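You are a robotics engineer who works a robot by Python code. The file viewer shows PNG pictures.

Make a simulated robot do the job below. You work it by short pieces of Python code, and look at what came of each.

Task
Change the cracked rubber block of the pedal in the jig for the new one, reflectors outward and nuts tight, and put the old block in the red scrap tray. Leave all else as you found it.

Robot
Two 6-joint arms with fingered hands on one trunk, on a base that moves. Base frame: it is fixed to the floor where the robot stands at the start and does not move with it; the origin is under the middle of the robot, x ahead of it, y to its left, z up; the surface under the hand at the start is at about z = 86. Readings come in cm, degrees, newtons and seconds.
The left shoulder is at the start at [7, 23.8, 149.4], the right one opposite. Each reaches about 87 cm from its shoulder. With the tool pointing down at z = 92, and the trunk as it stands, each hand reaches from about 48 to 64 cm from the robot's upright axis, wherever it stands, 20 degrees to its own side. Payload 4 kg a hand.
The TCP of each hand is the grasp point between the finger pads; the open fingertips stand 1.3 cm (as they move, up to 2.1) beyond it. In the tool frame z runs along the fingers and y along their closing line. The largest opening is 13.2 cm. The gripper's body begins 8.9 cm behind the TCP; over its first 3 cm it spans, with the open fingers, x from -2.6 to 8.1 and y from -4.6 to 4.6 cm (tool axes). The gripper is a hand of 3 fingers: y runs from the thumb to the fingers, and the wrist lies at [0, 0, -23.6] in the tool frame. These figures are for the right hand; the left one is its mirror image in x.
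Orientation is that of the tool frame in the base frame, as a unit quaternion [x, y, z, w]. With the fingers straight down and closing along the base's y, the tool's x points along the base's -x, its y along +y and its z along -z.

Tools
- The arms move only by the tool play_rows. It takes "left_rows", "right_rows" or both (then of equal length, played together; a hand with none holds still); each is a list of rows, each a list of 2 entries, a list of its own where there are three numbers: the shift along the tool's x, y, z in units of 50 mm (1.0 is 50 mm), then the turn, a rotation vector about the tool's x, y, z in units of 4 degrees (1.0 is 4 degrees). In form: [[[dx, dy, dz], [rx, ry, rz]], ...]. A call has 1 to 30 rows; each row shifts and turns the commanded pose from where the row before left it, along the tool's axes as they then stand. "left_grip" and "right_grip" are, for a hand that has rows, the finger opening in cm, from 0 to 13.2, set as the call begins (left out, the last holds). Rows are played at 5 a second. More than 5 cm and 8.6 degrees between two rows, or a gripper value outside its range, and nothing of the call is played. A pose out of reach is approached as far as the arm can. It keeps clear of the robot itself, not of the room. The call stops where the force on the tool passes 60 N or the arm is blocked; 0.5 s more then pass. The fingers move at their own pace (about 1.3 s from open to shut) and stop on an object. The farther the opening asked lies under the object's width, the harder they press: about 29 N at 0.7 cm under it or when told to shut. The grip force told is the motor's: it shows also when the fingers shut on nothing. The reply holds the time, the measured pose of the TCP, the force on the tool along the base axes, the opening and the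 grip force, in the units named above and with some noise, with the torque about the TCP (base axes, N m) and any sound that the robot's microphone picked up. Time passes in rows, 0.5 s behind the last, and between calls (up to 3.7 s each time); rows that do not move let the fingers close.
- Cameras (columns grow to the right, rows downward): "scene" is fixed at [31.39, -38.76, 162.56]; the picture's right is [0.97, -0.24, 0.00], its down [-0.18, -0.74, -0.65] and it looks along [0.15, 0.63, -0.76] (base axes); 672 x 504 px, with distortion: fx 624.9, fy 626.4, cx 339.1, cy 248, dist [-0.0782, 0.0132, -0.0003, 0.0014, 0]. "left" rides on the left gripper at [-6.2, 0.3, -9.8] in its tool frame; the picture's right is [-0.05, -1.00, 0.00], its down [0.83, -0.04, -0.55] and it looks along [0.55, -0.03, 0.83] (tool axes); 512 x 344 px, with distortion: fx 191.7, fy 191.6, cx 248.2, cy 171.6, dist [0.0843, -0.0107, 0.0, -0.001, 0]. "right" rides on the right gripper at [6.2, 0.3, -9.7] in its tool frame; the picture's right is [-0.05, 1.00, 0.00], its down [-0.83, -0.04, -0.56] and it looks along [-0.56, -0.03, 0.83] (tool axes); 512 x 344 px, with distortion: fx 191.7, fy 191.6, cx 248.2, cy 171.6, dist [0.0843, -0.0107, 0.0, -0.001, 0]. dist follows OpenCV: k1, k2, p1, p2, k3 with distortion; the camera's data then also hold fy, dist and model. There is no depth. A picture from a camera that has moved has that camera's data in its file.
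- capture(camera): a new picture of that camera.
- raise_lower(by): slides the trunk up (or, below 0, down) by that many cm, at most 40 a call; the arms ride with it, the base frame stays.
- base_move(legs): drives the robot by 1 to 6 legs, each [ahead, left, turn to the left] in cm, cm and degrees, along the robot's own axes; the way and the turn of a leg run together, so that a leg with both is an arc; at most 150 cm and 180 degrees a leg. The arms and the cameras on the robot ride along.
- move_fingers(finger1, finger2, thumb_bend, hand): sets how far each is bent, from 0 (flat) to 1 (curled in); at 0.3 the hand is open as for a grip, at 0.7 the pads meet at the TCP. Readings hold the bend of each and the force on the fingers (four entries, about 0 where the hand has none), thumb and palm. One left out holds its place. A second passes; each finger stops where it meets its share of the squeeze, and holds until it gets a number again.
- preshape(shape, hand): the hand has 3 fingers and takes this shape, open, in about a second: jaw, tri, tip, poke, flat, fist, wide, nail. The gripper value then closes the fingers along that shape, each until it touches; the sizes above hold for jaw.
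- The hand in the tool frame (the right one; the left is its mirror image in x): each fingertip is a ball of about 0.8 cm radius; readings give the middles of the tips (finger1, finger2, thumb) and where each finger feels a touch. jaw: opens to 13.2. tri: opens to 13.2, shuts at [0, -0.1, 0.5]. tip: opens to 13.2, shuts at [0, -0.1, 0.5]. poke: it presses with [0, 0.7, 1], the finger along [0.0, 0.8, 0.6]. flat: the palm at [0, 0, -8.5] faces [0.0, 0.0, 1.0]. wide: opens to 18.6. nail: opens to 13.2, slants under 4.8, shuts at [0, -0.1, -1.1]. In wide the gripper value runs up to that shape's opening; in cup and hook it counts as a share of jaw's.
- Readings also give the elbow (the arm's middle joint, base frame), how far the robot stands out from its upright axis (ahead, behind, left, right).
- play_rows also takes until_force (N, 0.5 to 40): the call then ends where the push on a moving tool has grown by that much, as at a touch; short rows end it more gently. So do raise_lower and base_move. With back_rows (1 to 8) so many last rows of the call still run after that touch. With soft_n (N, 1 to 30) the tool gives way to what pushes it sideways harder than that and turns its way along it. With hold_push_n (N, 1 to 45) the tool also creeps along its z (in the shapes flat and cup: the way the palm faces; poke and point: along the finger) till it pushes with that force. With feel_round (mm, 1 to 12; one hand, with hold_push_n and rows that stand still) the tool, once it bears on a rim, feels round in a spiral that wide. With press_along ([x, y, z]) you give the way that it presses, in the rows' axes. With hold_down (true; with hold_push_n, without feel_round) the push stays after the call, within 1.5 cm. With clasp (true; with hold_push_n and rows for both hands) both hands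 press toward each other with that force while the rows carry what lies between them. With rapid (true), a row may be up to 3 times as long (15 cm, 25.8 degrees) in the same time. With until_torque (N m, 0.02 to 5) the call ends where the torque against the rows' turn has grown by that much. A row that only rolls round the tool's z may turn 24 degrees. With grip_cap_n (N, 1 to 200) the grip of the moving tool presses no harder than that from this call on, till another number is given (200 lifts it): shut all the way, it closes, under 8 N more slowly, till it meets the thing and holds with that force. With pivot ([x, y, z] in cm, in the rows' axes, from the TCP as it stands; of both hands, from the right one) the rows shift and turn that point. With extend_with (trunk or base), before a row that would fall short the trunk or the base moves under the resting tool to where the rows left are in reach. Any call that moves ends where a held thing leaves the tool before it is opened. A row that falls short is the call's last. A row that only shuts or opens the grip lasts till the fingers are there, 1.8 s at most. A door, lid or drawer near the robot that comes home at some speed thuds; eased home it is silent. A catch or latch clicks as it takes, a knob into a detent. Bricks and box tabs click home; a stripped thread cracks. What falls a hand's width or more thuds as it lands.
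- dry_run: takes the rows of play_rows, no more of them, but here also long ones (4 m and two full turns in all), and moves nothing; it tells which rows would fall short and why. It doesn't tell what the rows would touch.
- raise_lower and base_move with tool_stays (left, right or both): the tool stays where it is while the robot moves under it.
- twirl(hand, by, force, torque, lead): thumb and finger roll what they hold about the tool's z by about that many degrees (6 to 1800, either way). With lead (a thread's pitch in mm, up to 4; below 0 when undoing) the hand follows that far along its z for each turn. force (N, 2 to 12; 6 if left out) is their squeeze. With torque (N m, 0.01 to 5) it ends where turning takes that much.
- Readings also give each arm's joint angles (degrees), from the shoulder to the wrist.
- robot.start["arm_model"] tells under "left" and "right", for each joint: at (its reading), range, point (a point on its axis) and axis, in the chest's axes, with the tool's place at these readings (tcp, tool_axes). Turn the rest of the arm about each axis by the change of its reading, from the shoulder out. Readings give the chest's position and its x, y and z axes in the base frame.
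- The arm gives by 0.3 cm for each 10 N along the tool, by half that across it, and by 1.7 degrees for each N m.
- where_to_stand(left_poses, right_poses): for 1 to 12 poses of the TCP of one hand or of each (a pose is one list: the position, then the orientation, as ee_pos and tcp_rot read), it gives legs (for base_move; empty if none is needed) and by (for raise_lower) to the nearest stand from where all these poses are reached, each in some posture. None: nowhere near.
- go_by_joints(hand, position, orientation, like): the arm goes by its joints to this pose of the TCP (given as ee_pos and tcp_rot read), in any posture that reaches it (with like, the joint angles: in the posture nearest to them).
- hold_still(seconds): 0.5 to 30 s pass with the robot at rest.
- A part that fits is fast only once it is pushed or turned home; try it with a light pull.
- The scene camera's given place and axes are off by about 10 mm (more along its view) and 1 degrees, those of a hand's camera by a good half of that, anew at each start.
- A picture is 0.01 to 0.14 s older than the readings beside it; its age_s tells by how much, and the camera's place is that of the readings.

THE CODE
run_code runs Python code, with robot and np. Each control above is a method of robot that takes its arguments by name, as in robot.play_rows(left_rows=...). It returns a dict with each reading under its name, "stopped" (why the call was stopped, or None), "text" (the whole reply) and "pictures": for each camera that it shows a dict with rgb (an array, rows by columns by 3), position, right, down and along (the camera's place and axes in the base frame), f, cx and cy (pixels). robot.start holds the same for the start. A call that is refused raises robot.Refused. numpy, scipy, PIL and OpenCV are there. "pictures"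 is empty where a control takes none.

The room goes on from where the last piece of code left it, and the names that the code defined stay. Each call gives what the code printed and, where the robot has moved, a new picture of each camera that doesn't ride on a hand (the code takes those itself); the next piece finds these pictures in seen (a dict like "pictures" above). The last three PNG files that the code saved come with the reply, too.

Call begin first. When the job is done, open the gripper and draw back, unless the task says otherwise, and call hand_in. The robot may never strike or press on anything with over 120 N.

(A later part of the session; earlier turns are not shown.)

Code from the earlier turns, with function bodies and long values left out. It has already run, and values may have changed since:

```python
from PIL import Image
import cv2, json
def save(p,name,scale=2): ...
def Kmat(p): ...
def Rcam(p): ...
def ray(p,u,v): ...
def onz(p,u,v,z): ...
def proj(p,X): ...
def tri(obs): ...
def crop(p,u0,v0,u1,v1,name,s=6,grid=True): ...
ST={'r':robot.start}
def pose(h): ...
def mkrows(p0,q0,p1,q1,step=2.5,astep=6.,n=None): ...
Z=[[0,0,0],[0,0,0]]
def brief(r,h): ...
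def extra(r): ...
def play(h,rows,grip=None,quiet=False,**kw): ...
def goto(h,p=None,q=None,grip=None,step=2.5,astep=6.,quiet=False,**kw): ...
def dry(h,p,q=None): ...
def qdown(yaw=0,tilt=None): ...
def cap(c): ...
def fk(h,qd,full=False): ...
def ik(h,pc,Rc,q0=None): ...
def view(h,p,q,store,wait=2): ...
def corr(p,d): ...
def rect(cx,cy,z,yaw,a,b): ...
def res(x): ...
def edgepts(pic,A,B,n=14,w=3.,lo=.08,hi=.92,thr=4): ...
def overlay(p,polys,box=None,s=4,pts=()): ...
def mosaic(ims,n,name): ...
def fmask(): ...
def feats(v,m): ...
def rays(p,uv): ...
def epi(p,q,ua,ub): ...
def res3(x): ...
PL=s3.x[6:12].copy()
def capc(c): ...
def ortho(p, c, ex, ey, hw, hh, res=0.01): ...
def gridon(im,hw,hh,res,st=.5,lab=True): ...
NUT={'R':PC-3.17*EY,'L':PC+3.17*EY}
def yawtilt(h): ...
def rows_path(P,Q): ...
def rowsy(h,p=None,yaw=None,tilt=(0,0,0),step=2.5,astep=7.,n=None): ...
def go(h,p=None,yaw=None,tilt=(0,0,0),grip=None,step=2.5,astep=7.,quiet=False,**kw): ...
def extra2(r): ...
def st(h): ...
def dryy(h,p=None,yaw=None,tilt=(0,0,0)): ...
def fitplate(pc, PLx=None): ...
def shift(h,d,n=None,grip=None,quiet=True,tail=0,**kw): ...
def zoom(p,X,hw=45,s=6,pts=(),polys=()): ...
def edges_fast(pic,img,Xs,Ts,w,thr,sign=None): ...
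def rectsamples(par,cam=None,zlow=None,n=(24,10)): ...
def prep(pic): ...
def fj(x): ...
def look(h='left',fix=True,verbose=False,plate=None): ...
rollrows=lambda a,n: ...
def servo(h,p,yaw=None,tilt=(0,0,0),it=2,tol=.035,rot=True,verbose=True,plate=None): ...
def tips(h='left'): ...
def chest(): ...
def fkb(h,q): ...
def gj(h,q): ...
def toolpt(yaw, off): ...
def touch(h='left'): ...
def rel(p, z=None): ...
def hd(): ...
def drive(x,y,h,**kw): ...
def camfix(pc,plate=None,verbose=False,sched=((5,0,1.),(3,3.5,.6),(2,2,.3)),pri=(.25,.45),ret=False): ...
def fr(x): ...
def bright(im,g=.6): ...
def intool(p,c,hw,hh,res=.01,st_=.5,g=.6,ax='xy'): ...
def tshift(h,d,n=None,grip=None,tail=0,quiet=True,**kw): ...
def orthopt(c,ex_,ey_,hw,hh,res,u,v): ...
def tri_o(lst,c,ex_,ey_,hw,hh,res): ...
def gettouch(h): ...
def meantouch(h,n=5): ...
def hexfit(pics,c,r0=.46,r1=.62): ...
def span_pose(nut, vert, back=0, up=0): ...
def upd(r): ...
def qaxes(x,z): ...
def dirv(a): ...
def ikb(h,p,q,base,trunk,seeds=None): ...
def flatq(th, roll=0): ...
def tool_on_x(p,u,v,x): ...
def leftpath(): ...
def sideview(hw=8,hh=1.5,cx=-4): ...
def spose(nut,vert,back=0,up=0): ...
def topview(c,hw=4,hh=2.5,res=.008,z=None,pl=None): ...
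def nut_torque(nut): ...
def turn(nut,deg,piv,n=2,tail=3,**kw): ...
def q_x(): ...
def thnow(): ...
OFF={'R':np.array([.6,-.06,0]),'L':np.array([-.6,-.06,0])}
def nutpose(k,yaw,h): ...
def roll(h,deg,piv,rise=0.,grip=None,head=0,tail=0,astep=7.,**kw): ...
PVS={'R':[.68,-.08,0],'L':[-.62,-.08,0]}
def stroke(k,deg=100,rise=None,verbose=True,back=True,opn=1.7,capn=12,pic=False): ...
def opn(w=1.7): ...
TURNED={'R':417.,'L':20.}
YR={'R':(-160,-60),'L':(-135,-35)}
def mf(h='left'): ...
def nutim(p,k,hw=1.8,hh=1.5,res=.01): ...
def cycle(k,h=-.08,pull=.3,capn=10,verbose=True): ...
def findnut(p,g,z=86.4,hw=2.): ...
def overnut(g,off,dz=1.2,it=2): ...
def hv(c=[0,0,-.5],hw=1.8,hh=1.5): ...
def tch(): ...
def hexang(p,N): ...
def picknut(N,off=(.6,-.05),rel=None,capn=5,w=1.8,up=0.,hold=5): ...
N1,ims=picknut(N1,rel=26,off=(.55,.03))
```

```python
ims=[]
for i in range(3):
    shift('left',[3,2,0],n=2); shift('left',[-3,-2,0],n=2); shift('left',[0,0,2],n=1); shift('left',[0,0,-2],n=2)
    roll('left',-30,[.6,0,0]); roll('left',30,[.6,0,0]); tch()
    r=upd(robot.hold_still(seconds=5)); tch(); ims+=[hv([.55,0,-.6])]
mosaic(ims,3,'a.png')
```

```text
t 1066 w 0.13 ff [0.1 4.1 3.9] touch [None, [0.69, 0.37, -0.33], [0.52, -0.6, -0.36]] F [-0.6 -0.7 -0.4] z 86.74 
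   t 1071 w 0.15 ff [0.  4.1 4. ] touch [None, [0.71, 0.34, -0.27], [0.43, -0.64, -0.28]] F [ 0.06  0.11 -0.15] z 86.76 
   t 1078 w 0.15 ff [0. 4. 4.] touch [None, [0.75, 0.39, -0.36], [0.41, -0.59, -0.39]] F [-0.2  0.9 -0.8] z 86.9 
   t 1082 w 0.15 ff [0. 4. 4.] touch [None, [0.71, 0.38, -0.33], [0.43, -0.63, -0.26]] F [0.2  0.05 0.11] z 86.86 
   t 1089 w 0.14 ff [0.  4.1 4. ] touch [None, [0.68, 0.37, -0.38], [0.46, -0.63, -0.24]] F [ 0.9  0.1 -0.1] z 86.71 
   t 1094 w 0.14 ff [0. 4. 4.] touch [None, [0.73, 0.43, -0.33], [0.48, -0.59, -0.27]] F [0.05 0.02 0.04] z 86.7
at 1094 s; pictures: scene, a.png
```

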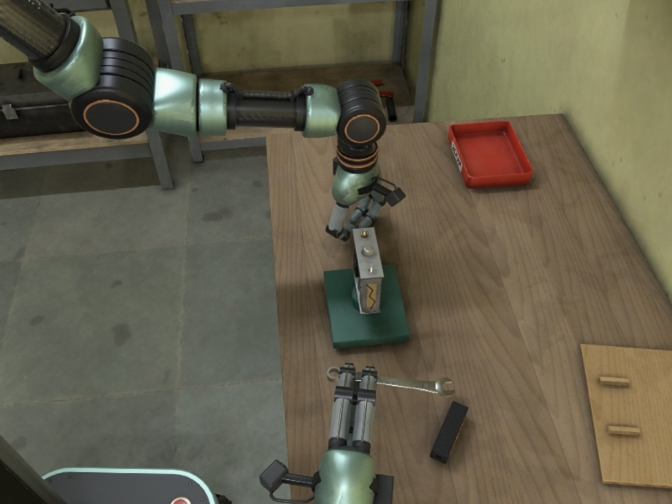

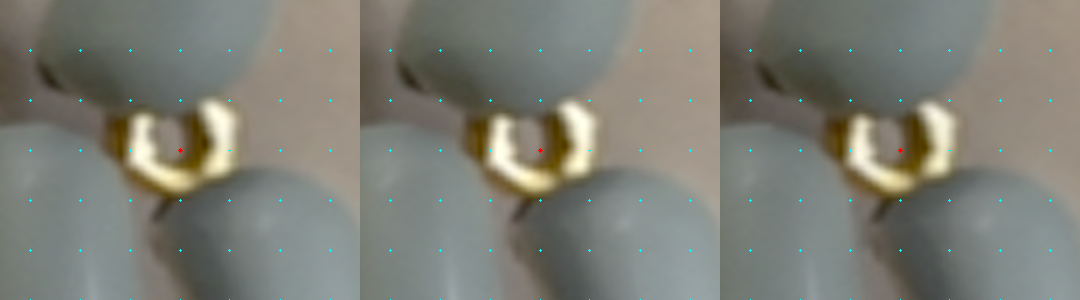

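```python
def putnut():
    r=tshift('left',[0,0,1.6],n=14,until_force=1.5); tch()
    opn(1.8); play('left',[Z]*2,quiet=True); tshift('left',[0,0,-1.5],n=2,tail=1)
    pl=look('left',fix=False); N,sc=findnut(pl,pl['tcp']+pl['q'].apply([.55,0,0])); print('nut at',N,sc); return N
N1=putnut()
p,q=pose('left'); go('left',[p[0],p[1],101.5],quiet=True)
OFF['L']=np.array([-.58,-.04,0]); PVS['L']=[-.58,-.04,0]
go('left',nutpose('L',-135,2.2),-135,grip=1.7)
pf=servo('left',nutpose('L',-135,1.4),-135)
a,_=topview(NUT['L'],2.5,2.5,.008,z=PL[2]+.4,pl=pf); Image.fromarray(a).save('a.png'); save(pf,'b.png',2)
```

```text
t 1097 w 0.15 ff [0.1 4.5 4.2] touch [None, [0.68, 0.46, -0.25], [0.54, -0.61, -0.32]] F [-0.1  0.2  1.2] z 85.8 stopped in row 11 (left hand): the force on the tool changed by as much as was asked; the commanded pose now lies on the row's line, as far along as the tool got
nut at [49.41 27.48 86.4 ] 1.2730197
left t 1104.1 pos [48.4, 15.12, 101.17] yaw -134.8 tilt [0. 0.] F [0.0, 0.3, -0.8] T [0.01, 0.0, 0.0] w 1.72 g 0.2 
servo err [0.03 0.01 0.07] [-0.2   0.06 -0.04]
at 1105 s; pictures: scene, a.png, b.png
```

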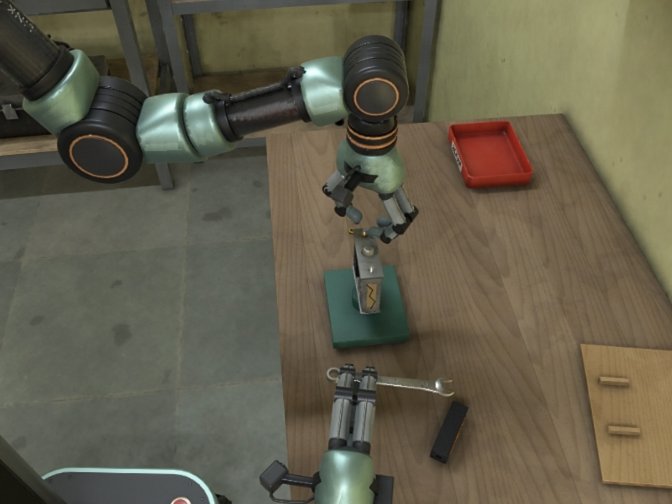

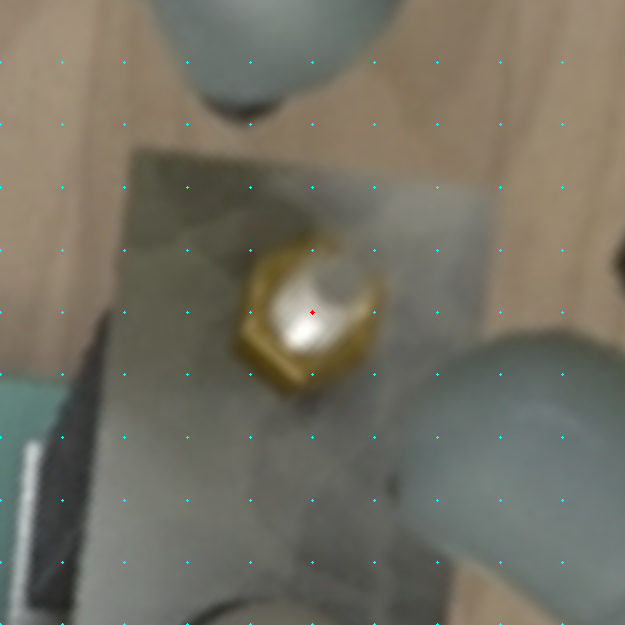

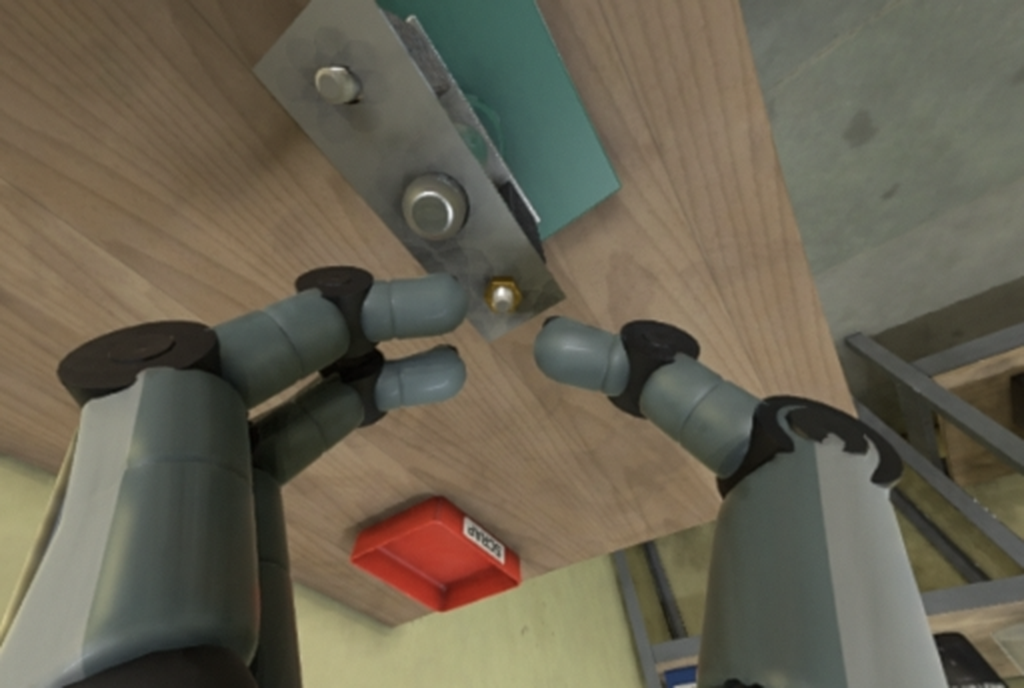

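```python
pf=servo('left',nutpose('L',-135,.4),-135,verbose=False)
ims=[]
for i in range(4):
    pf,F1,F2=cycle('L',h=-.08+.7*TURNED['L']/3600,pull=0,capn=11); ims.append(nutim(pf,'L'))
    opn(); p2=look('left'); ims.append(nutim(p2,'L'))
mosaic(ims,4,'a.png')
```

```text
120 w 0.06 ff [8.7 0.  9. ] touch [[-0.72, 0.55, -0.38], None, [-0.49, -0.51, -0.28]] F [-0.4   0.09  3.85] 
220 w 0.16 ff [8.1 0.1 9.4] touch [[-0.82, 0.63, -0.39], None, [-0.46, -0.46, -0.53]] F [-1.01 -1.11  3.2 ] 
320 w 0.14 ff [8.8 0.  6.6] touch [[-0.88, 0.44, -0.68], None, [-0.43, -0.48, -0.78]] F [1.   0.68 3.23] 
   !! 1134.6 stopped in row 2 (left hand): the held thing left the tool; the commanded pose is now the measured one
420 w 0.00 ff [ 9.5  0.  10.7] touch [[-0.7, 0.42, -0.32], None, [-0.27, -0.36, -0.52]] F [ 2.69 -3.29  2.98]
at 1148 s; pictures: scene, a.png
```

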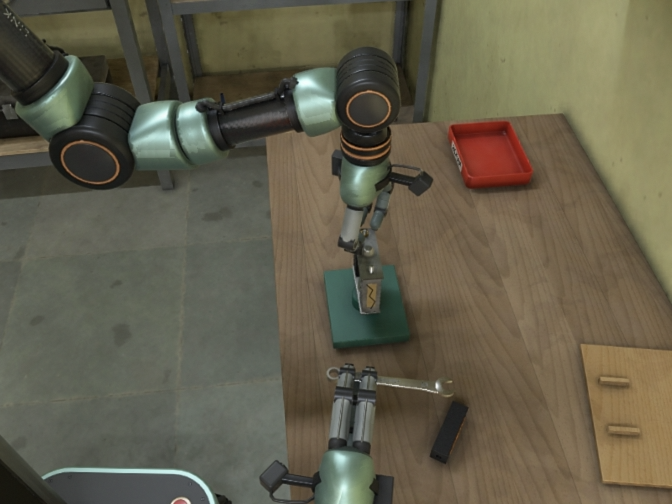

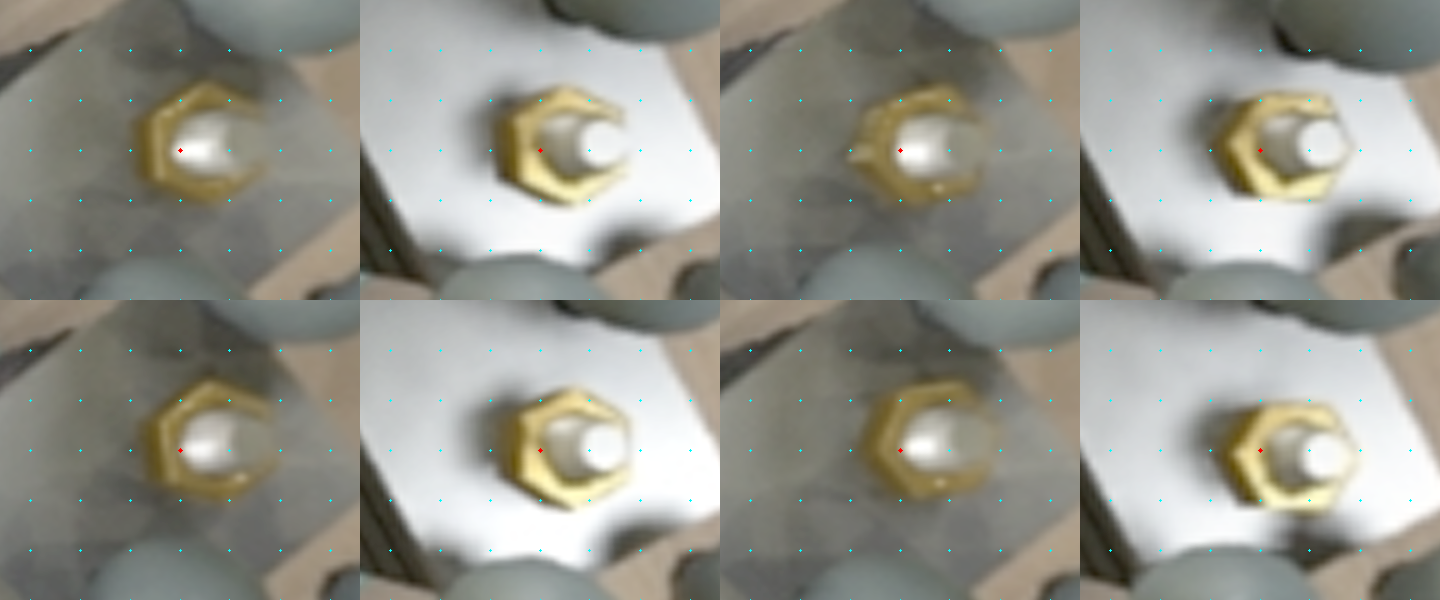

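```python
def opn(w=1.7):
    r=play('left',[Z]*3,w,quiet=True)
    if r['stopped']: r=play('left',[Z]*2,w,quiet=True)
    return r
def rollto(y0,pv,grip=None):
    for j in range(3):
        d=(y0-yawtilt('left')[0]+180)%360-180
        if abs(d)<2: break
        roll('left',d,pv,grip=grip,tail=1,astep=8.)
def cycle(k,h=-.08,pull=.3,capn=10,verbose=True):
    y0,y1=YR[k]; pv=PVS[k]
    rollto(y0,pv,1.7)
    pf=servo('left',nutpose(k,y0,h),y0,verbose=False,it=1,tol=.06)
    r=play('left',[Z]*4,0,quiet=True,grip_cap_n=capn)
    r=roll('left',y1-y0,pv,tail=3,astep=8.); TURNED[k]+=y1-y0
    F1=mf(); s='%d w %.2f ff %s touch %s F %s'%(TURNED[k],r['left_width'],np.array(r['left_finger forces'])[[0,1,4]],r.get('left_touch'),F1)
    if pull:
        r=shift('left',[0,0,pull],tail=4); F2=mf(); s+=' | pull F %s w %.2f'%(F2,r['left_width'])
    else: F2=None
    if verbose: print(s,r['stopped'] or '')
    return pf,F1,F2
ims=[]
for i in range(8):
    pf,F1,F2=cycle('L',h=-.08+.7*TURNED['L']/3600,pull=0,capn=10)
    opn(); p2=look('left'); ims.append(nutim(p2,'L'))
mosaic(ims,4,'a.png')
```

```text
520 w 0.10 ff [6.4 0.1 7.1] touch [[-0.81, 0.35, -0.72], None, [-0.35, -0.53, -0.71]] F [2.17 0.75 0.41] 
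620 w 0.03 ff [9.6 0.1 8.2] touch [[-0.82, 0.49, -0.71], None, [-0.47, -0.53, -0.38]] F [ 1.27 -2.41  0.86] 
720 w 0.07 ff [6.2 0.  8.6] touch [[-0.8, 0.35, -0.69], None, [-0.41, -0.5, -0.62]] F [-0.98 -1.47  0.23] 
820 w 0.04 ff [10.9  0.   8. ] touch [[-0.84, 0.5, -0.62], None, [-0.39, -0.48, -0.52]] F [ 1.23 -1.56  2.81] 
920 w 0.00 ff [8.4 0.  9.4] touch [[-0.8, 0.41, -0.82], None, [-0.39, -0.49, -0.63]] F [ 1.96 -1.63  2.87] 
1020 w 0.06 ff [7.6 0.  9. ] touch [[-0.73, 0.48, -0.35], None, [-0.52, -0.47, -0.4]] F [-0.8  -0.82  2.87] 
1120 w 0.10 ff [10.5  0.   8.2] touch [[-0.95, 0.39, -0.76], None, [-0.46, -0.45, -0.41]] F [ 1.73 -1.66  1.86] 
1220 w 0.04 ff [12.1  0.   8.5] touch [[-0.8, 0.49, -0.64], None, [-0.46, -0.55, -0.52]] F [ 1.56 -1.25  2.65]
at 1230 s; pictures: scene, a.png
```

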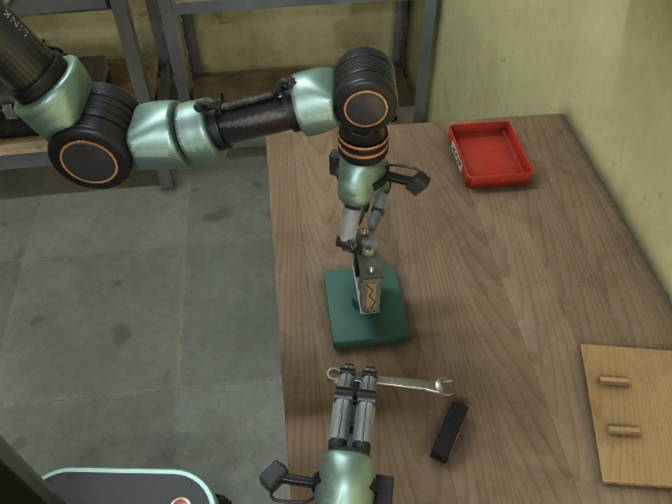

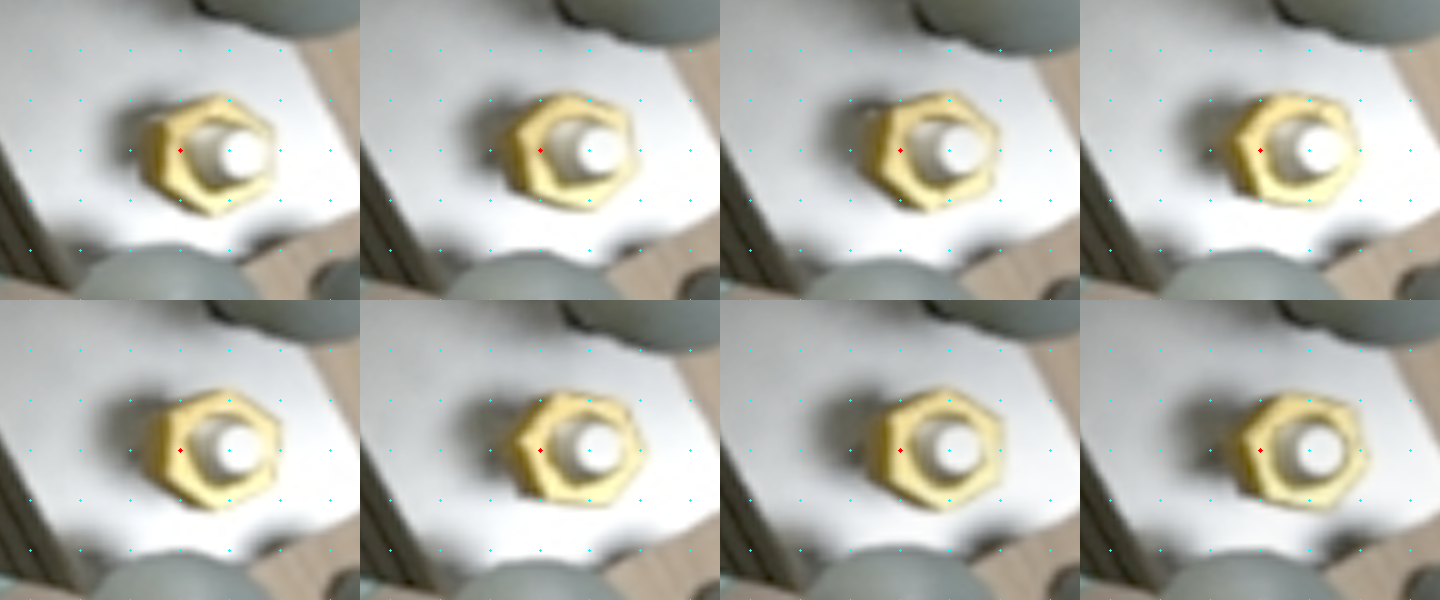

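```python
ims=[]
for i in range(3):
    pf,F1,F2=cycle('L',h=.0,pull=.3,capn=9)
    p2=look('left'); ims.append(nutim(p2,'L'))
    shift('left',[0,0,-.25]); opn(); p2=look('left'); ims.append(nutim(p2,'L'))
mosaic(ims,2,'a.png')
```

```text
1320 w 0.02 ff [8.6 0.  9.6] touch [[-0.81, 0.45, -0.94], None, [-0.4, -0.53, -0.97]] F [-0.06  0.66  3.18] | pull F [-0.1  -0.11 -1.23] w 0.02 
1420 w 0.09 ff [7.8 0.  6.2] touch [[-0.89, 0.42, -0.86], None, [-0.41, -0.5, -0.94]] F [1.7  0.07 3.33] | pull F [ 3.31 -0.54 -1.62] w 0.00 
1520 w 0.00 ff [9.3 0.  9.5] touch [[-0.91, 0.39, -0.9], None, [-0.3, -0.38, -0.8]] F [ 1.65 -1.15  2.35] | pull F [ 2.83 -1.56 -2.41] w 0.00
at 1267 s; pictures: scene, a.png
```

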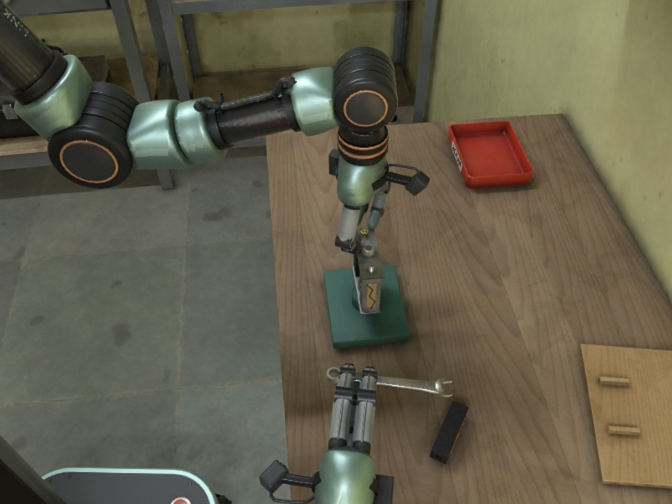

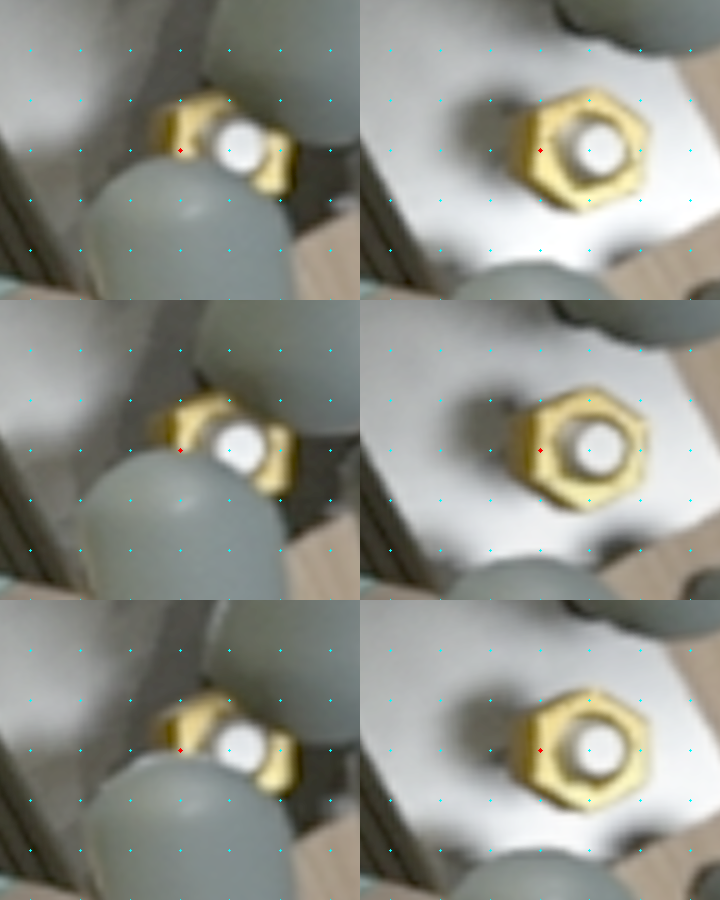

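```python
ims=[]
for i in range(2):
    pf,F1,F2=cycle('L',h=.0,pull=.3,capn=9); ims.append(nutim(pf,'L'))
    p2=look('left'); ims.append(nutim(p2,'L')); print(p2['q'].inv().apply(NUT['L']-p2['tcp']))
    shift('left',[0,0,-.25]); opn(); p2=look('left'); ims.append(nutim(p2,'L'));print(p2['q'].inv().apply(NUT['L']-p2['tcp']))
mosaic(ims,3,'a.png')
```

```text
1620 w 0.11 ff [5.4 0.  5. ] touch [[-0.85, 0.33, -1.03], None, [-0.28, -0.4, -1.14]] F [ 0.96 -0.53  0.87] | pull F [ 0.33 -0.07 -0.1 ] w 0.08 
[-0.58 -0.1   0.21]
[-0.67 -0.09  0.  ]
1720 w 0.13 ff [5.1 0.  4.1] touch [[-0.91, 0.26, -1.01], None, [-0.34, -0.55, -1.01]] F [1.89 0.5  1.46] | pull F [ 2.29  0.66 -0.53] w 0.00 
[-0.58 -0.07  0.23]
[-0.59 -0.09  0.19]
at 1290 s; pictures: scene, a.png
```

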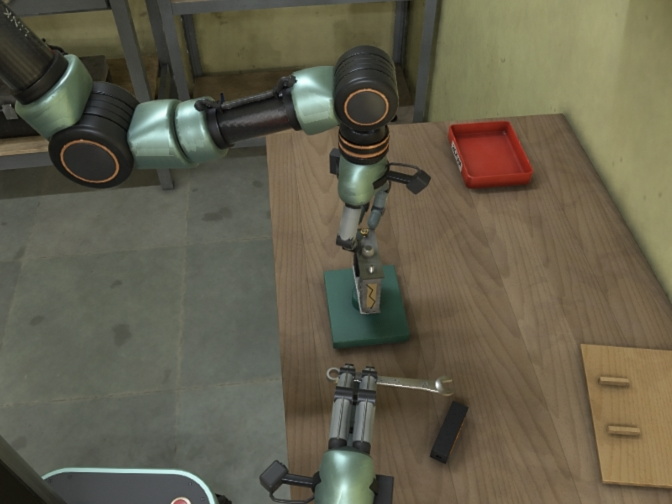

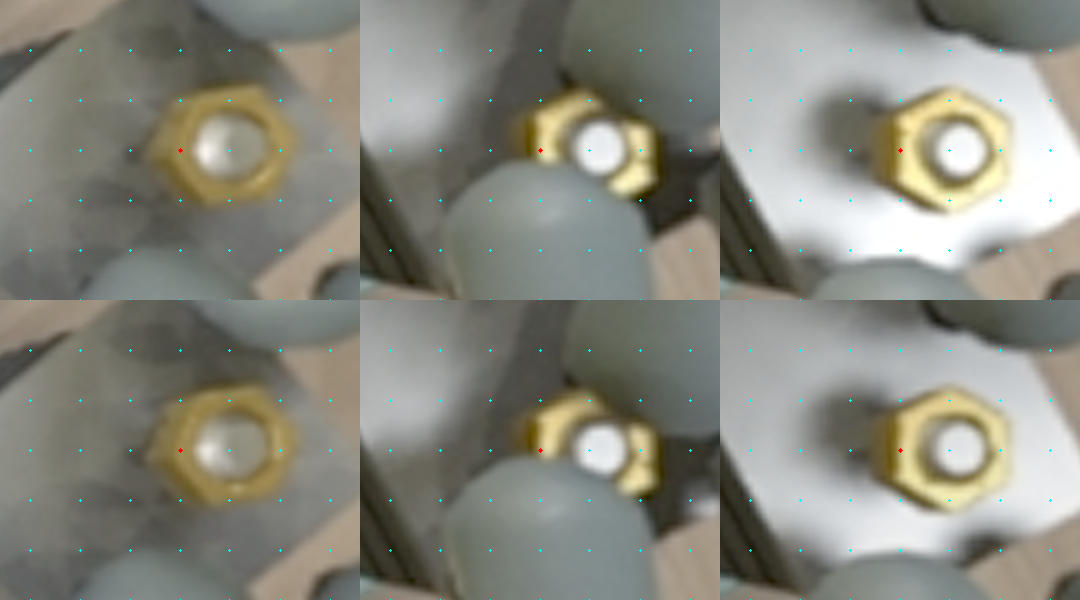

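```python
OFF['L']=np.array([-.56,.0,0])
rollto(-38,PVS['L'],1.7)
pf=servo('left',nutpose('L',-38,.14),-38,tol=.03); ims=[nutim(pf,'L')]
r=play('left',[Z]*7,0,quiet=True,grip_cap_n=5); tch(); ims+=[hv([-.55,0,-.6])]
r=tshift('left',[0,0,-.4],tail=2); tch(); ims+=[hv([-.55,0,-.6])]
r=upd(robot.hold_still(seconds=4)); tch(); ims+=[hv([-.55,0,-.6])]
mosaic(ims,2,'a.png')
```

```text
servo err [ 0.06  0.02 -0.02] [-0.24  0.04  0.04]
   t 1294 w 0.29 ff [2.2 0.1 1.5] touch [[-0.91, 0.36, -0.9], None, [-0.33, -0.4, -0.91]] F [0.1  0.1  0.36] z 98.84 
   t 1296 w 0.01 ff [3.6 0.1 5.1] touch [[-0.83, 0.53, -0.42], None, [-0.47, -0.53, -0.3]] F [-0.03 -0.38 -4.87] z 99.08 
   t 1300 w 0.01 ff [4.2 0.  5.8] touch [[-0.76, 0.43, -0.46], None, [-0.34, -0.56, -0.54]] F [-0.85 -0.54 -5.28] z 99.09
at 1300 s; pictures: scene, a.png
```

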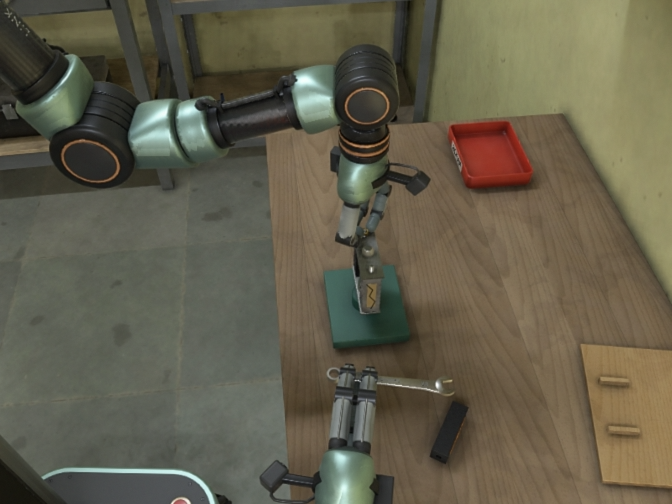

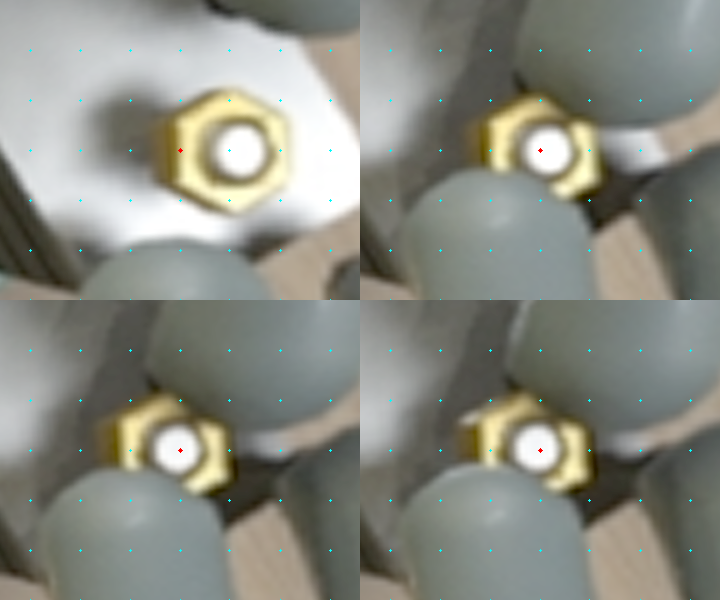

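```python
tshift('left',[0,0,.35],tail=1); opn()
ims=[]
for i in range(4):
    pf,F1,F2=cycle('L',h=.1,pull=.4,capn=6); ims.append(nutim(pf,'L'))
    p2=look('left'); ims.append(nutim(p2,'L')); print(p2['q'].inv().apply(NUT['L']-p2['tcp']))
    shift('left',[0,0,-.35],tail=1); opn(); p2=look('left'); ims.append(nutim(p2,'L'))
    if F2[2]>-.5: break
mosaic(ims,3,'a.png')
```

```text
1820 w 0.28 ff [4.9 0.  3.4] touch [[-0.87, 0.38, -0.89], None, [-0.37, -0.57, -0.66]] F [2.42 0.53 0.67] | pull F [ 1.93 -0.97 -0.49] w 0.12 
[-0.6  -0.09  0.57]
at 1314 s; pictures: scene, a.png
```

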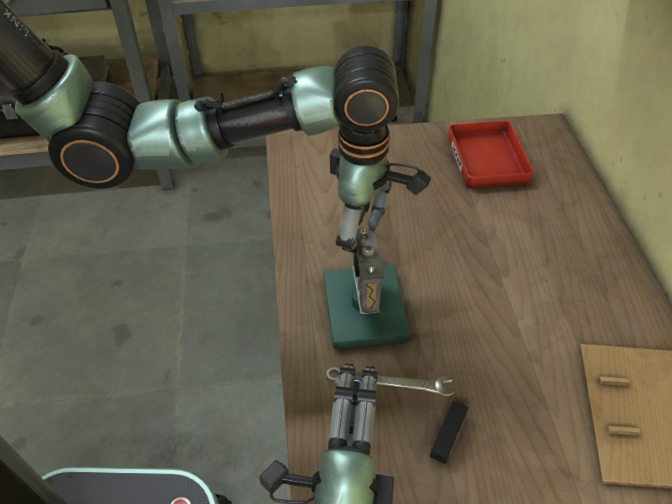

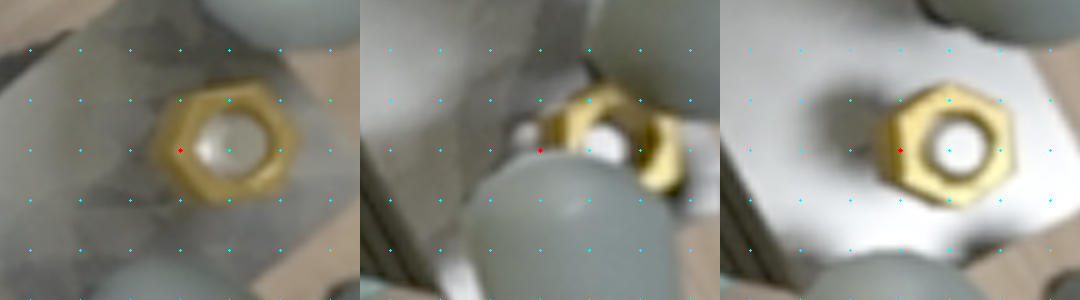

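```python
pl=look('left'); v=hexang(pl,NUT['L']+[0,0,.93]); print('vertex',v,'rel',(v-(yawtilt('left')[0]+180))%60)
yw=yawtilt('left')[0]; yw=yw+((v-(yw+180))%60-34); print(yw)
pf=servo('left',nutpose('L',yw,.25),yw,tol=.03); ims=[nutim(pf,'L')]
r=play('left',[Z]*8,0,quiet=True,grip_cap_n=5); tch(); ims+=[hv([-.55,0,-.6])]
r=tshift('left',[0,0,-.4],tail=2); tch(); ims+=[hv([-.55,0,-.6])]
r=upd(robot.hold_still(seconds=4)); tch(); ims+=[hv([-.55,0,-.6])]
mosaic(ims,2,'a.png')
```

```text
vertex -0.634733300358488 rel 34.422158057589456
-34.63473330035847
servo err [ 0.03  0.   -0.03] [-0.15 -0.07 -0.02]
   t 1317 w 0.19 ff [3.1 0.1 2.6] touch [[-0.78, 0.4, -0.72], None, [-0.36, -0.5, -0.51]] F [0.37 0.29 0.04] z 99.05 
   t 1318 w 0.19 ff [2.8 0.1 3.3] touch [[-0.77, 0.31, -0.89], None, [-0.4, -0.45, -0.48]] F [-0.31 -0.01  0.2 ] z 99.51 
   t 1322 w 0.18 ff [4.1 0.1 4.9] touch [[-0.72, 0.43, -1.03], None, [-0.47, -0.5, -0.58]] F [-0.17 -0.14 -0.09] z 99.49
at 1322 s; pictures: scene, a.png
```

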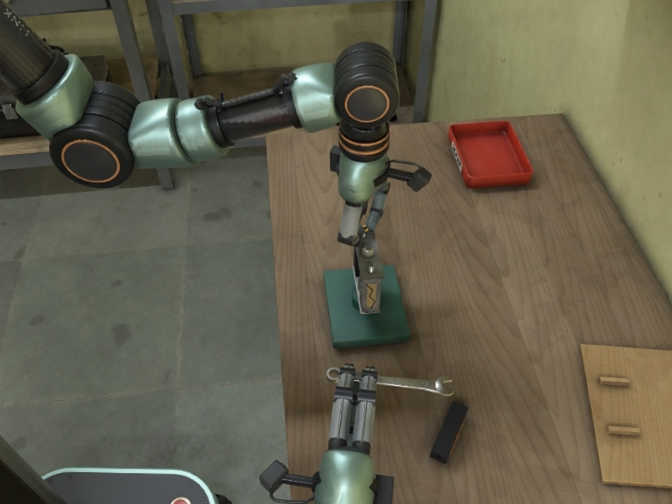

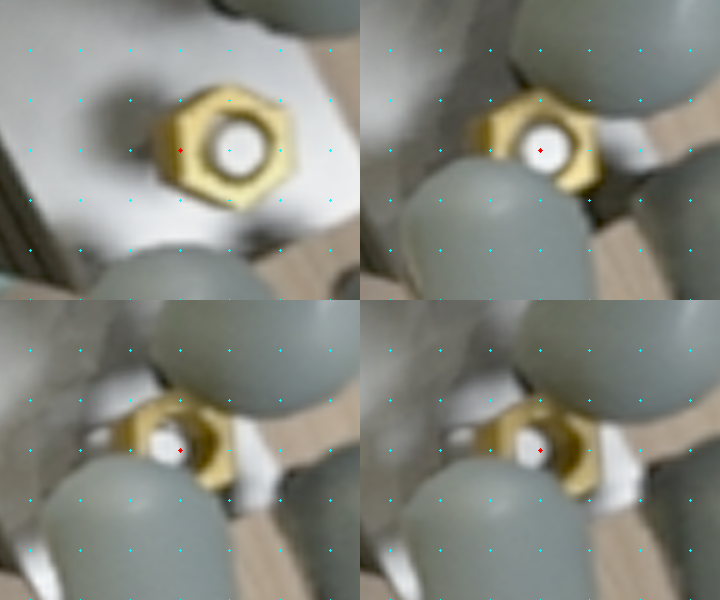

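```python
r=tshift('left',[0,0,.4],n=4,tail=1); tch(); opn(1.7)
pl=look('left'); v=hexang(pl,NUT['L']+[0,0,.93]); ims=[nutim(pl,'L')]
yw=yawtilt('left')[0]; yw=yw+((v-(yw+180))%60-36); print(v,yw)
pf=servo('left',nutpose('L',yw,.42),yw,tol=.03)
r=play('left',[Z]*10,0,quiet=True,grip_cap_n=5); tch(); ims+=[hv([-.55,0,-.6])]
r=tshift('left',[0,0,-.3],tail=2); tch(); ims+=[hv([-.55,0,-.6])]
r=upd(robot.hold_still(seconds=4)); tch(); ims+=[hv([-.55,0,-.6])]
mosaic(ims,2,'a.png')
```

```text
t 1323 w 0.18 ff [3.5 0.1 5.8] touch [[-0.79, 0.4, -0.79], None, [-0.38, -0.47, -0.84]] F [-0.7 -0.8  0.5] z 99.02 
-1.7639926668375125 -37.76399266683752
servo err [0.02 0.04 0.  ] [0.04 0.41 0.18]
   t 1329 w 0.21 ff [3.9 0.  3.7] touch [[-0.7, 0.55, -0.38], None, [-0.52, -0.43, -0.27]] F [0.09 0.08 0.16] z 99.22 
   t 1330 w 0.20 ff [3.7 0.  3.6] touch [[-0.67, 0.46, -0.37], None, [-0.53, -0.44, -0.31]] F [-0.03 -0.18 -0.13] z 99.57 
   t 1334 w 0.15 ff [3.7 0.  3.5] touch [[-0.67, 0.52, -0.28], None, [-0.48, -0.58, -0.29]] F [ 0.16 -0.04 -0.05] z 99.56
at 1334 s; pictures: scene, a.png
```

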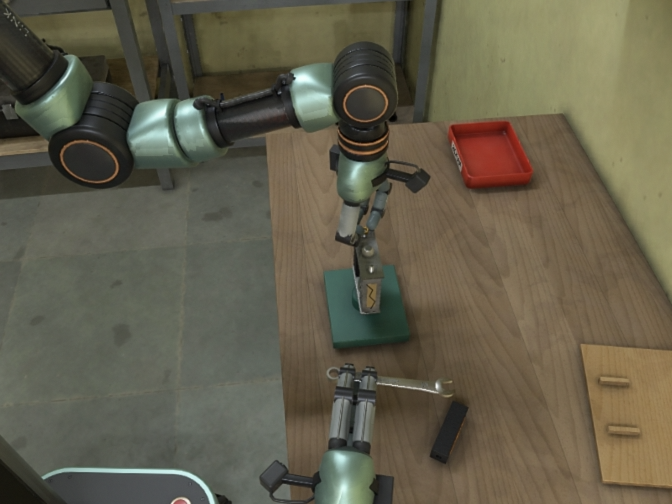

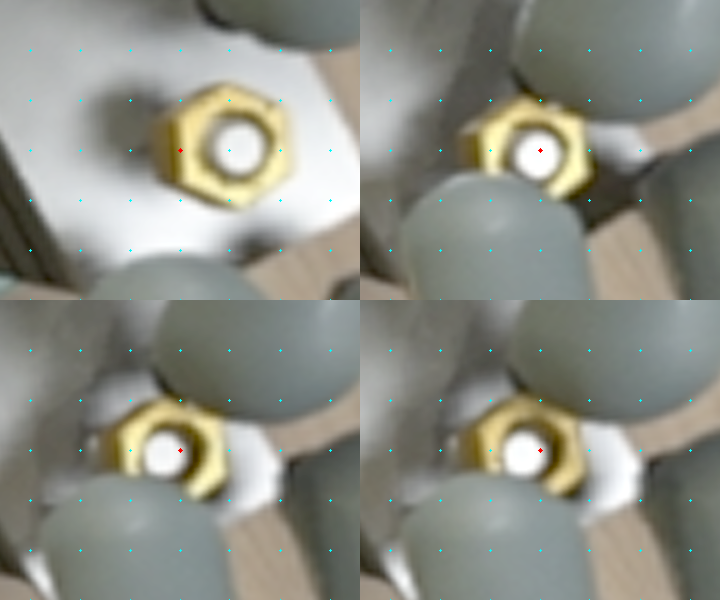

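```python
ims=[]
for i in range(3):
    r=upd(robot.hold_still(seconds=4)); tch(); ims+=[hv([-.55,0,-.6],1.2,1.)]
mosaic([cv2.resize(i,None,fx=2,fy=2) for i in ims],3,'a.png')
```

```text
t 1338 w 0.15 ff [3.6 0.1 3.6] touch [[-0.69, 0.48, -0.29], None, [-0.51, -0.51, -0.28]] F [-0.15  0.05 -0.04] z 99.56 
   t 1342 w 0.03 ff [5.  0.  4.9] touch [[-0.67, 0.4, -0.31], None, [-0.53, -0.58, -0.32]] F [-0.09  0.08  0.  ] z 99.56 
   t 1346 w 0.01 ff [3.8 0.  3.7] touch [[-0.72, 0.56, -0.3], None, [-0.52, -0.63, -0.31]] F [ 0.02  0.02 -0.02] z 99.56
at 1346 s; pictures: scene, a.png
```

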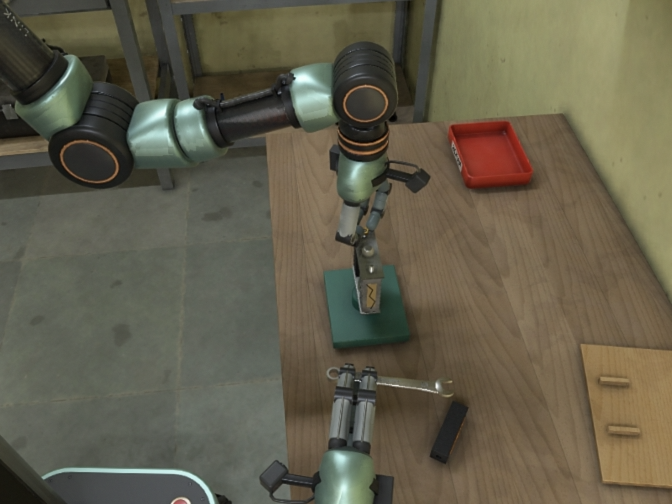

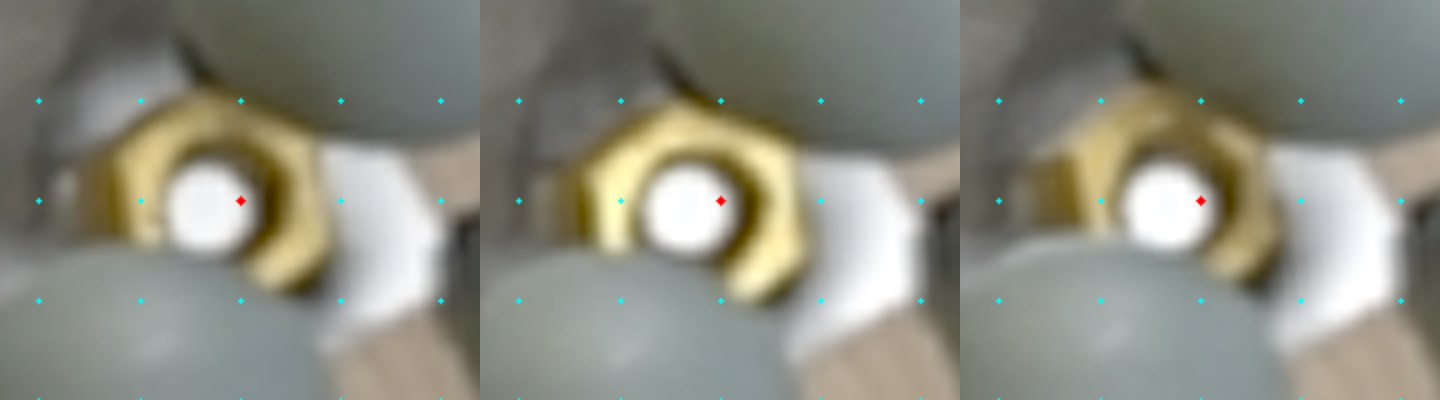

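```python
r=tshift('left',[0,0,.3],n=3,tail=1); opn(1.7)
pl=look('left'); v=hexang(pl,NUT['L']+[0,0,.93]); ims=[nutim(pl,'L')]
yw=yawtilt('left')[0]; yw=yw+((v-(yw+180))%60-35); print(v,yw)
pf=servo('left',nutpose('L',yw,.33),yw,tol=.03)
r=play('left',[Z]*10,0,quiet=True,grip_cap_n=5); tch(); ims+=[hv([-.55,0,-.6])]
r=tshift('left',[0,0,-.3],tail=2); tch(); ims+=[hv([-.55,0,-.6])]
for i in range(3):
    r=upd(robot.hold_still(seconds=3)); tch(); ims+=[hv([-.55,0,-.6])]
mosaic(ims,3,'a.png')
```

```text
7.121881333525075 -27.878118666474933
servo err [-0.05  0.04 -0.02] [ 0.06 -0.33 -0.12]
   t 1353 w 0.10 ff [4.1 0.1 3.4] touch [[-0.72, 0.58, -0.46], None, [-0.37, -0.44, -0.77]] F [0.71 0.3  0.35] z 99.19 
   t 1354 w 0.09 ff [3.5 0.  2.5] touch [[-0.67, 0.42, -0.38], None, [-0.46, -0.32, -0.95]] F [0.76 0.2  0.16] z 99.4 
   t 1356 w 0.01 ff [4.1 0.1 2.8] touch [[-0.84, 0.41, -0.38], None, [-0.43, -0.24, -0.87]] F [1.01 0.48 0.21] z 99.41 
   t 1360 w 0.01 ff [4.1 0.1 2.9] touch [[-0.79, 0.41, -0.37], None, [-0.38, -0.28, -0.87]] F [0.81 0.59 0.32] z 99.4 
   t 1362 w 0.01 ff [4. 0. 3.] touch [[-0.77, 0.4, -0.39], None, [-0.41, -0.36, -0.96]] F [0.69 0.62 0.41] z 99.4
at 1363 s; pictures: scene, a.png
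```

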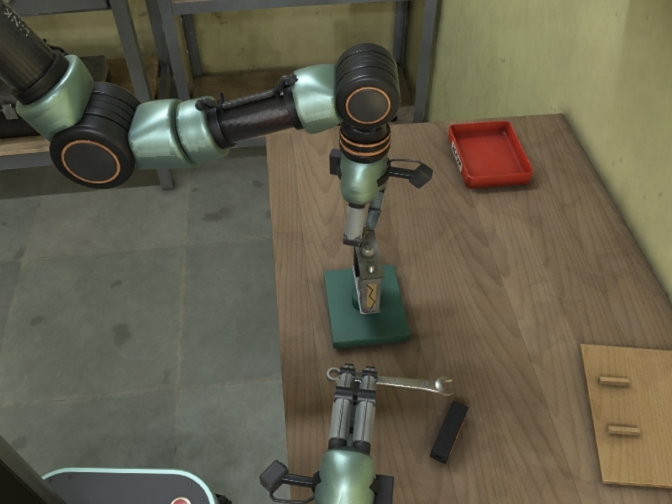

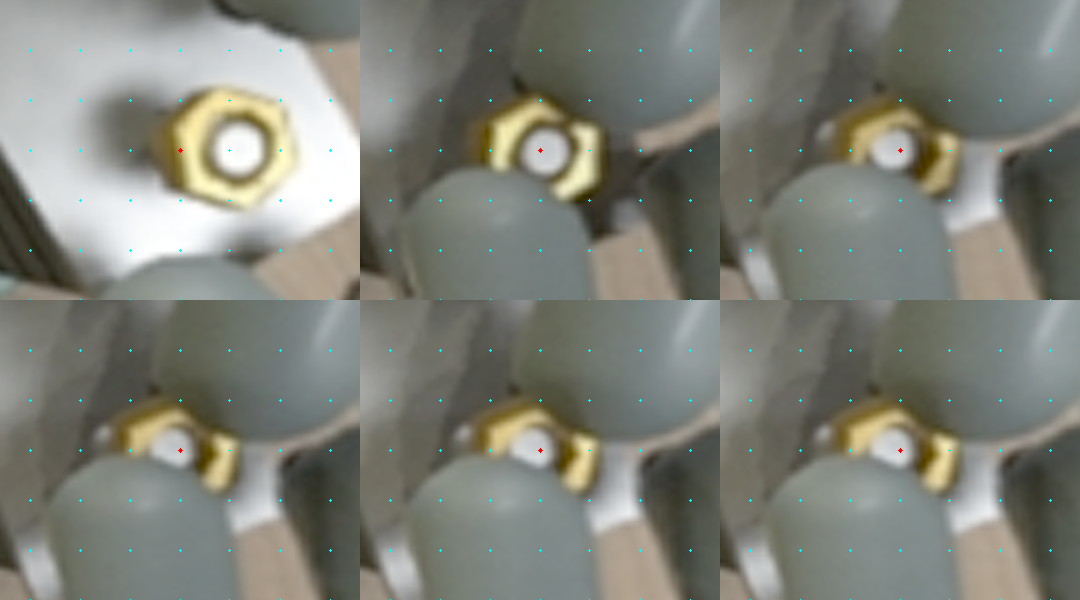

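```python
def nailok():
    t=ST['r'].get('left_touch') or []; t=[a for a in t if a is not None]
    return len(t)==2 and all(a[2]>-.5 for a in t)
r=tshift('left',[0,0,.25],n=3,tail=1); opn(1.7)
pl=look('left'); v=hexang(pl,NUT['L']+[0,0,.93]); ims=[nutim(pl,'L')]
yw=yawtilt('left')[0]; yw=yw+((v-(yw+180))%60-35); yw=yw-60 if yw>-25 else yw; print(v,yw)
rollto(yw,PVS['L'],1.7)
pf=servo('left',nutpose('L',yw,.40),yw,tol=.03)
r=play('left',[Z]*10,0,quiet=True,grip_cap_n=5); tch(); ims+=[hv([-.55,0,-.6])]
r=tshift('left',[0,0,-.3],tail=2); tch(); ims+=[hv([-.55,0,-.6])]; print(nailok())
mosaic(ims,3,'a.png')
```

```text
3.6900327537021274 -31.30996724629786
servo err [-0.01 -0.04  0.04] [ 0.15  0.06 -0.31]
   t 1370 w 0.23 ff [4.1 0.1 4.1] touch [[-0.7, 0.47, -0.48], None, [-0.5, -0.52, -0.41]] F [ 0.01 -0.04  0.35] z 99.16 
   t 1370 w 0.23 ff [4.1 0.1 4. ] touch [[-0.7, 0.49, -0.39], None, [-0.5, -0.54, -0.3]] F [-0.34  0.28  0.08] z 99.49 
True
at 1370 s; pictures: scene, a.png
```

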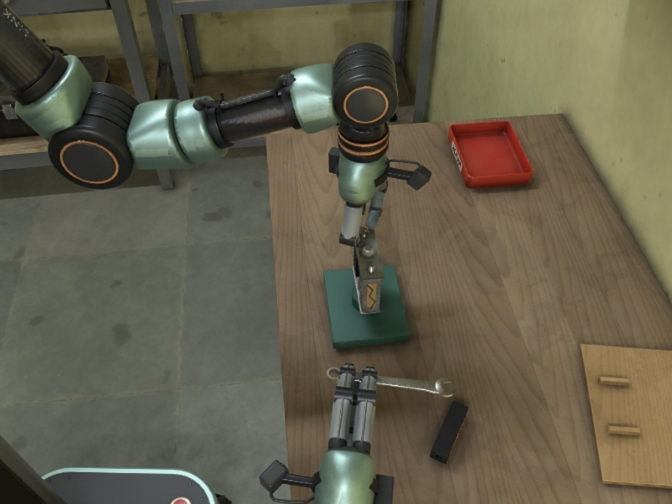

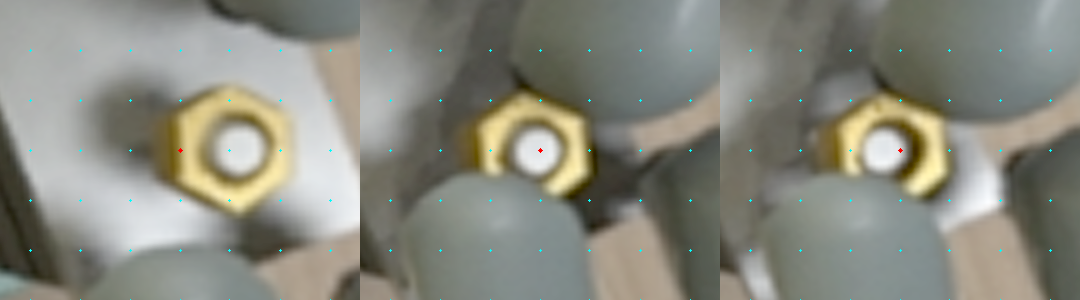

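```python
def path(h,pts,q=None,step=2.0,**kw):
    p,q0=pose(h); rows=[]
    for a in pts:
        a=np.array(a[:3],float); d=a-p; n=max(1,int(np.ceil(np.linalg.norm(d)/step))); s=q0.inv().apply(d/n)/5
        rows+=[[[float(x) for x in s],[0,0,0]]]*n; p=a
    return rows
p,q=pose('left')
rows=path('left',[p+[0,0,.5],p+[0,0,1.1],p+[.5,1,1.3],(53,24.5,100.2),(54.3,27,98),(54.5,27.5,88.5),(54.5,27.5,87.3),(54.5,27.5,86.9)],step=2.)
print(len(rows)); d=robot.dry_run(left_rows=rows)['text'].split('\n')[0]; print(d)
if 'every row' in d:
    r=play('left',rows,quiet=True); tch(); ims=[hv([-.55,0,-.6])]
    if not r['stopped']:
        r=tshift('left',[0,0,1.6],n=14,until_force=1.5); tch()
        opn(1.8); tshift('left',[0,0,-1.5],n=2,tail=1)
        pl=look('left',fix=False); N2,sc=findnut(pl,pl['tcp']+pl['q'].apply([-.55,0,0])); print('nut at',N2,sc); ims+=[hv([-.55,0,1])]
    mosaic(ims,2,'a.png')
```

```text
17
every row is in reach
   t 1374 w 0.17 ff [4.  0.  4.1] touch [[-0.73, 0.5, -0.37], None, [-0.49, -0.54, -0.34]] F [ 0.1  0.5 -0.5] z 86.86 
   t 1377 w 0.15 ff [3.6 0.1 3.7] touch [[-0.68, 0.51, -0.39], None, [-0.56, -0.51, -0.38]] F [-0.8  0.6  0.1] z 85.75 stopped in row 11 (left hand): the force on the tool changed by as much as was asked; the commanded pose now lies on the row's line, as far along as the tool got
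nut at [55.02 26.97 86.4 ] 1.6279069
at 1380 s; pictures: scene, a.png
```

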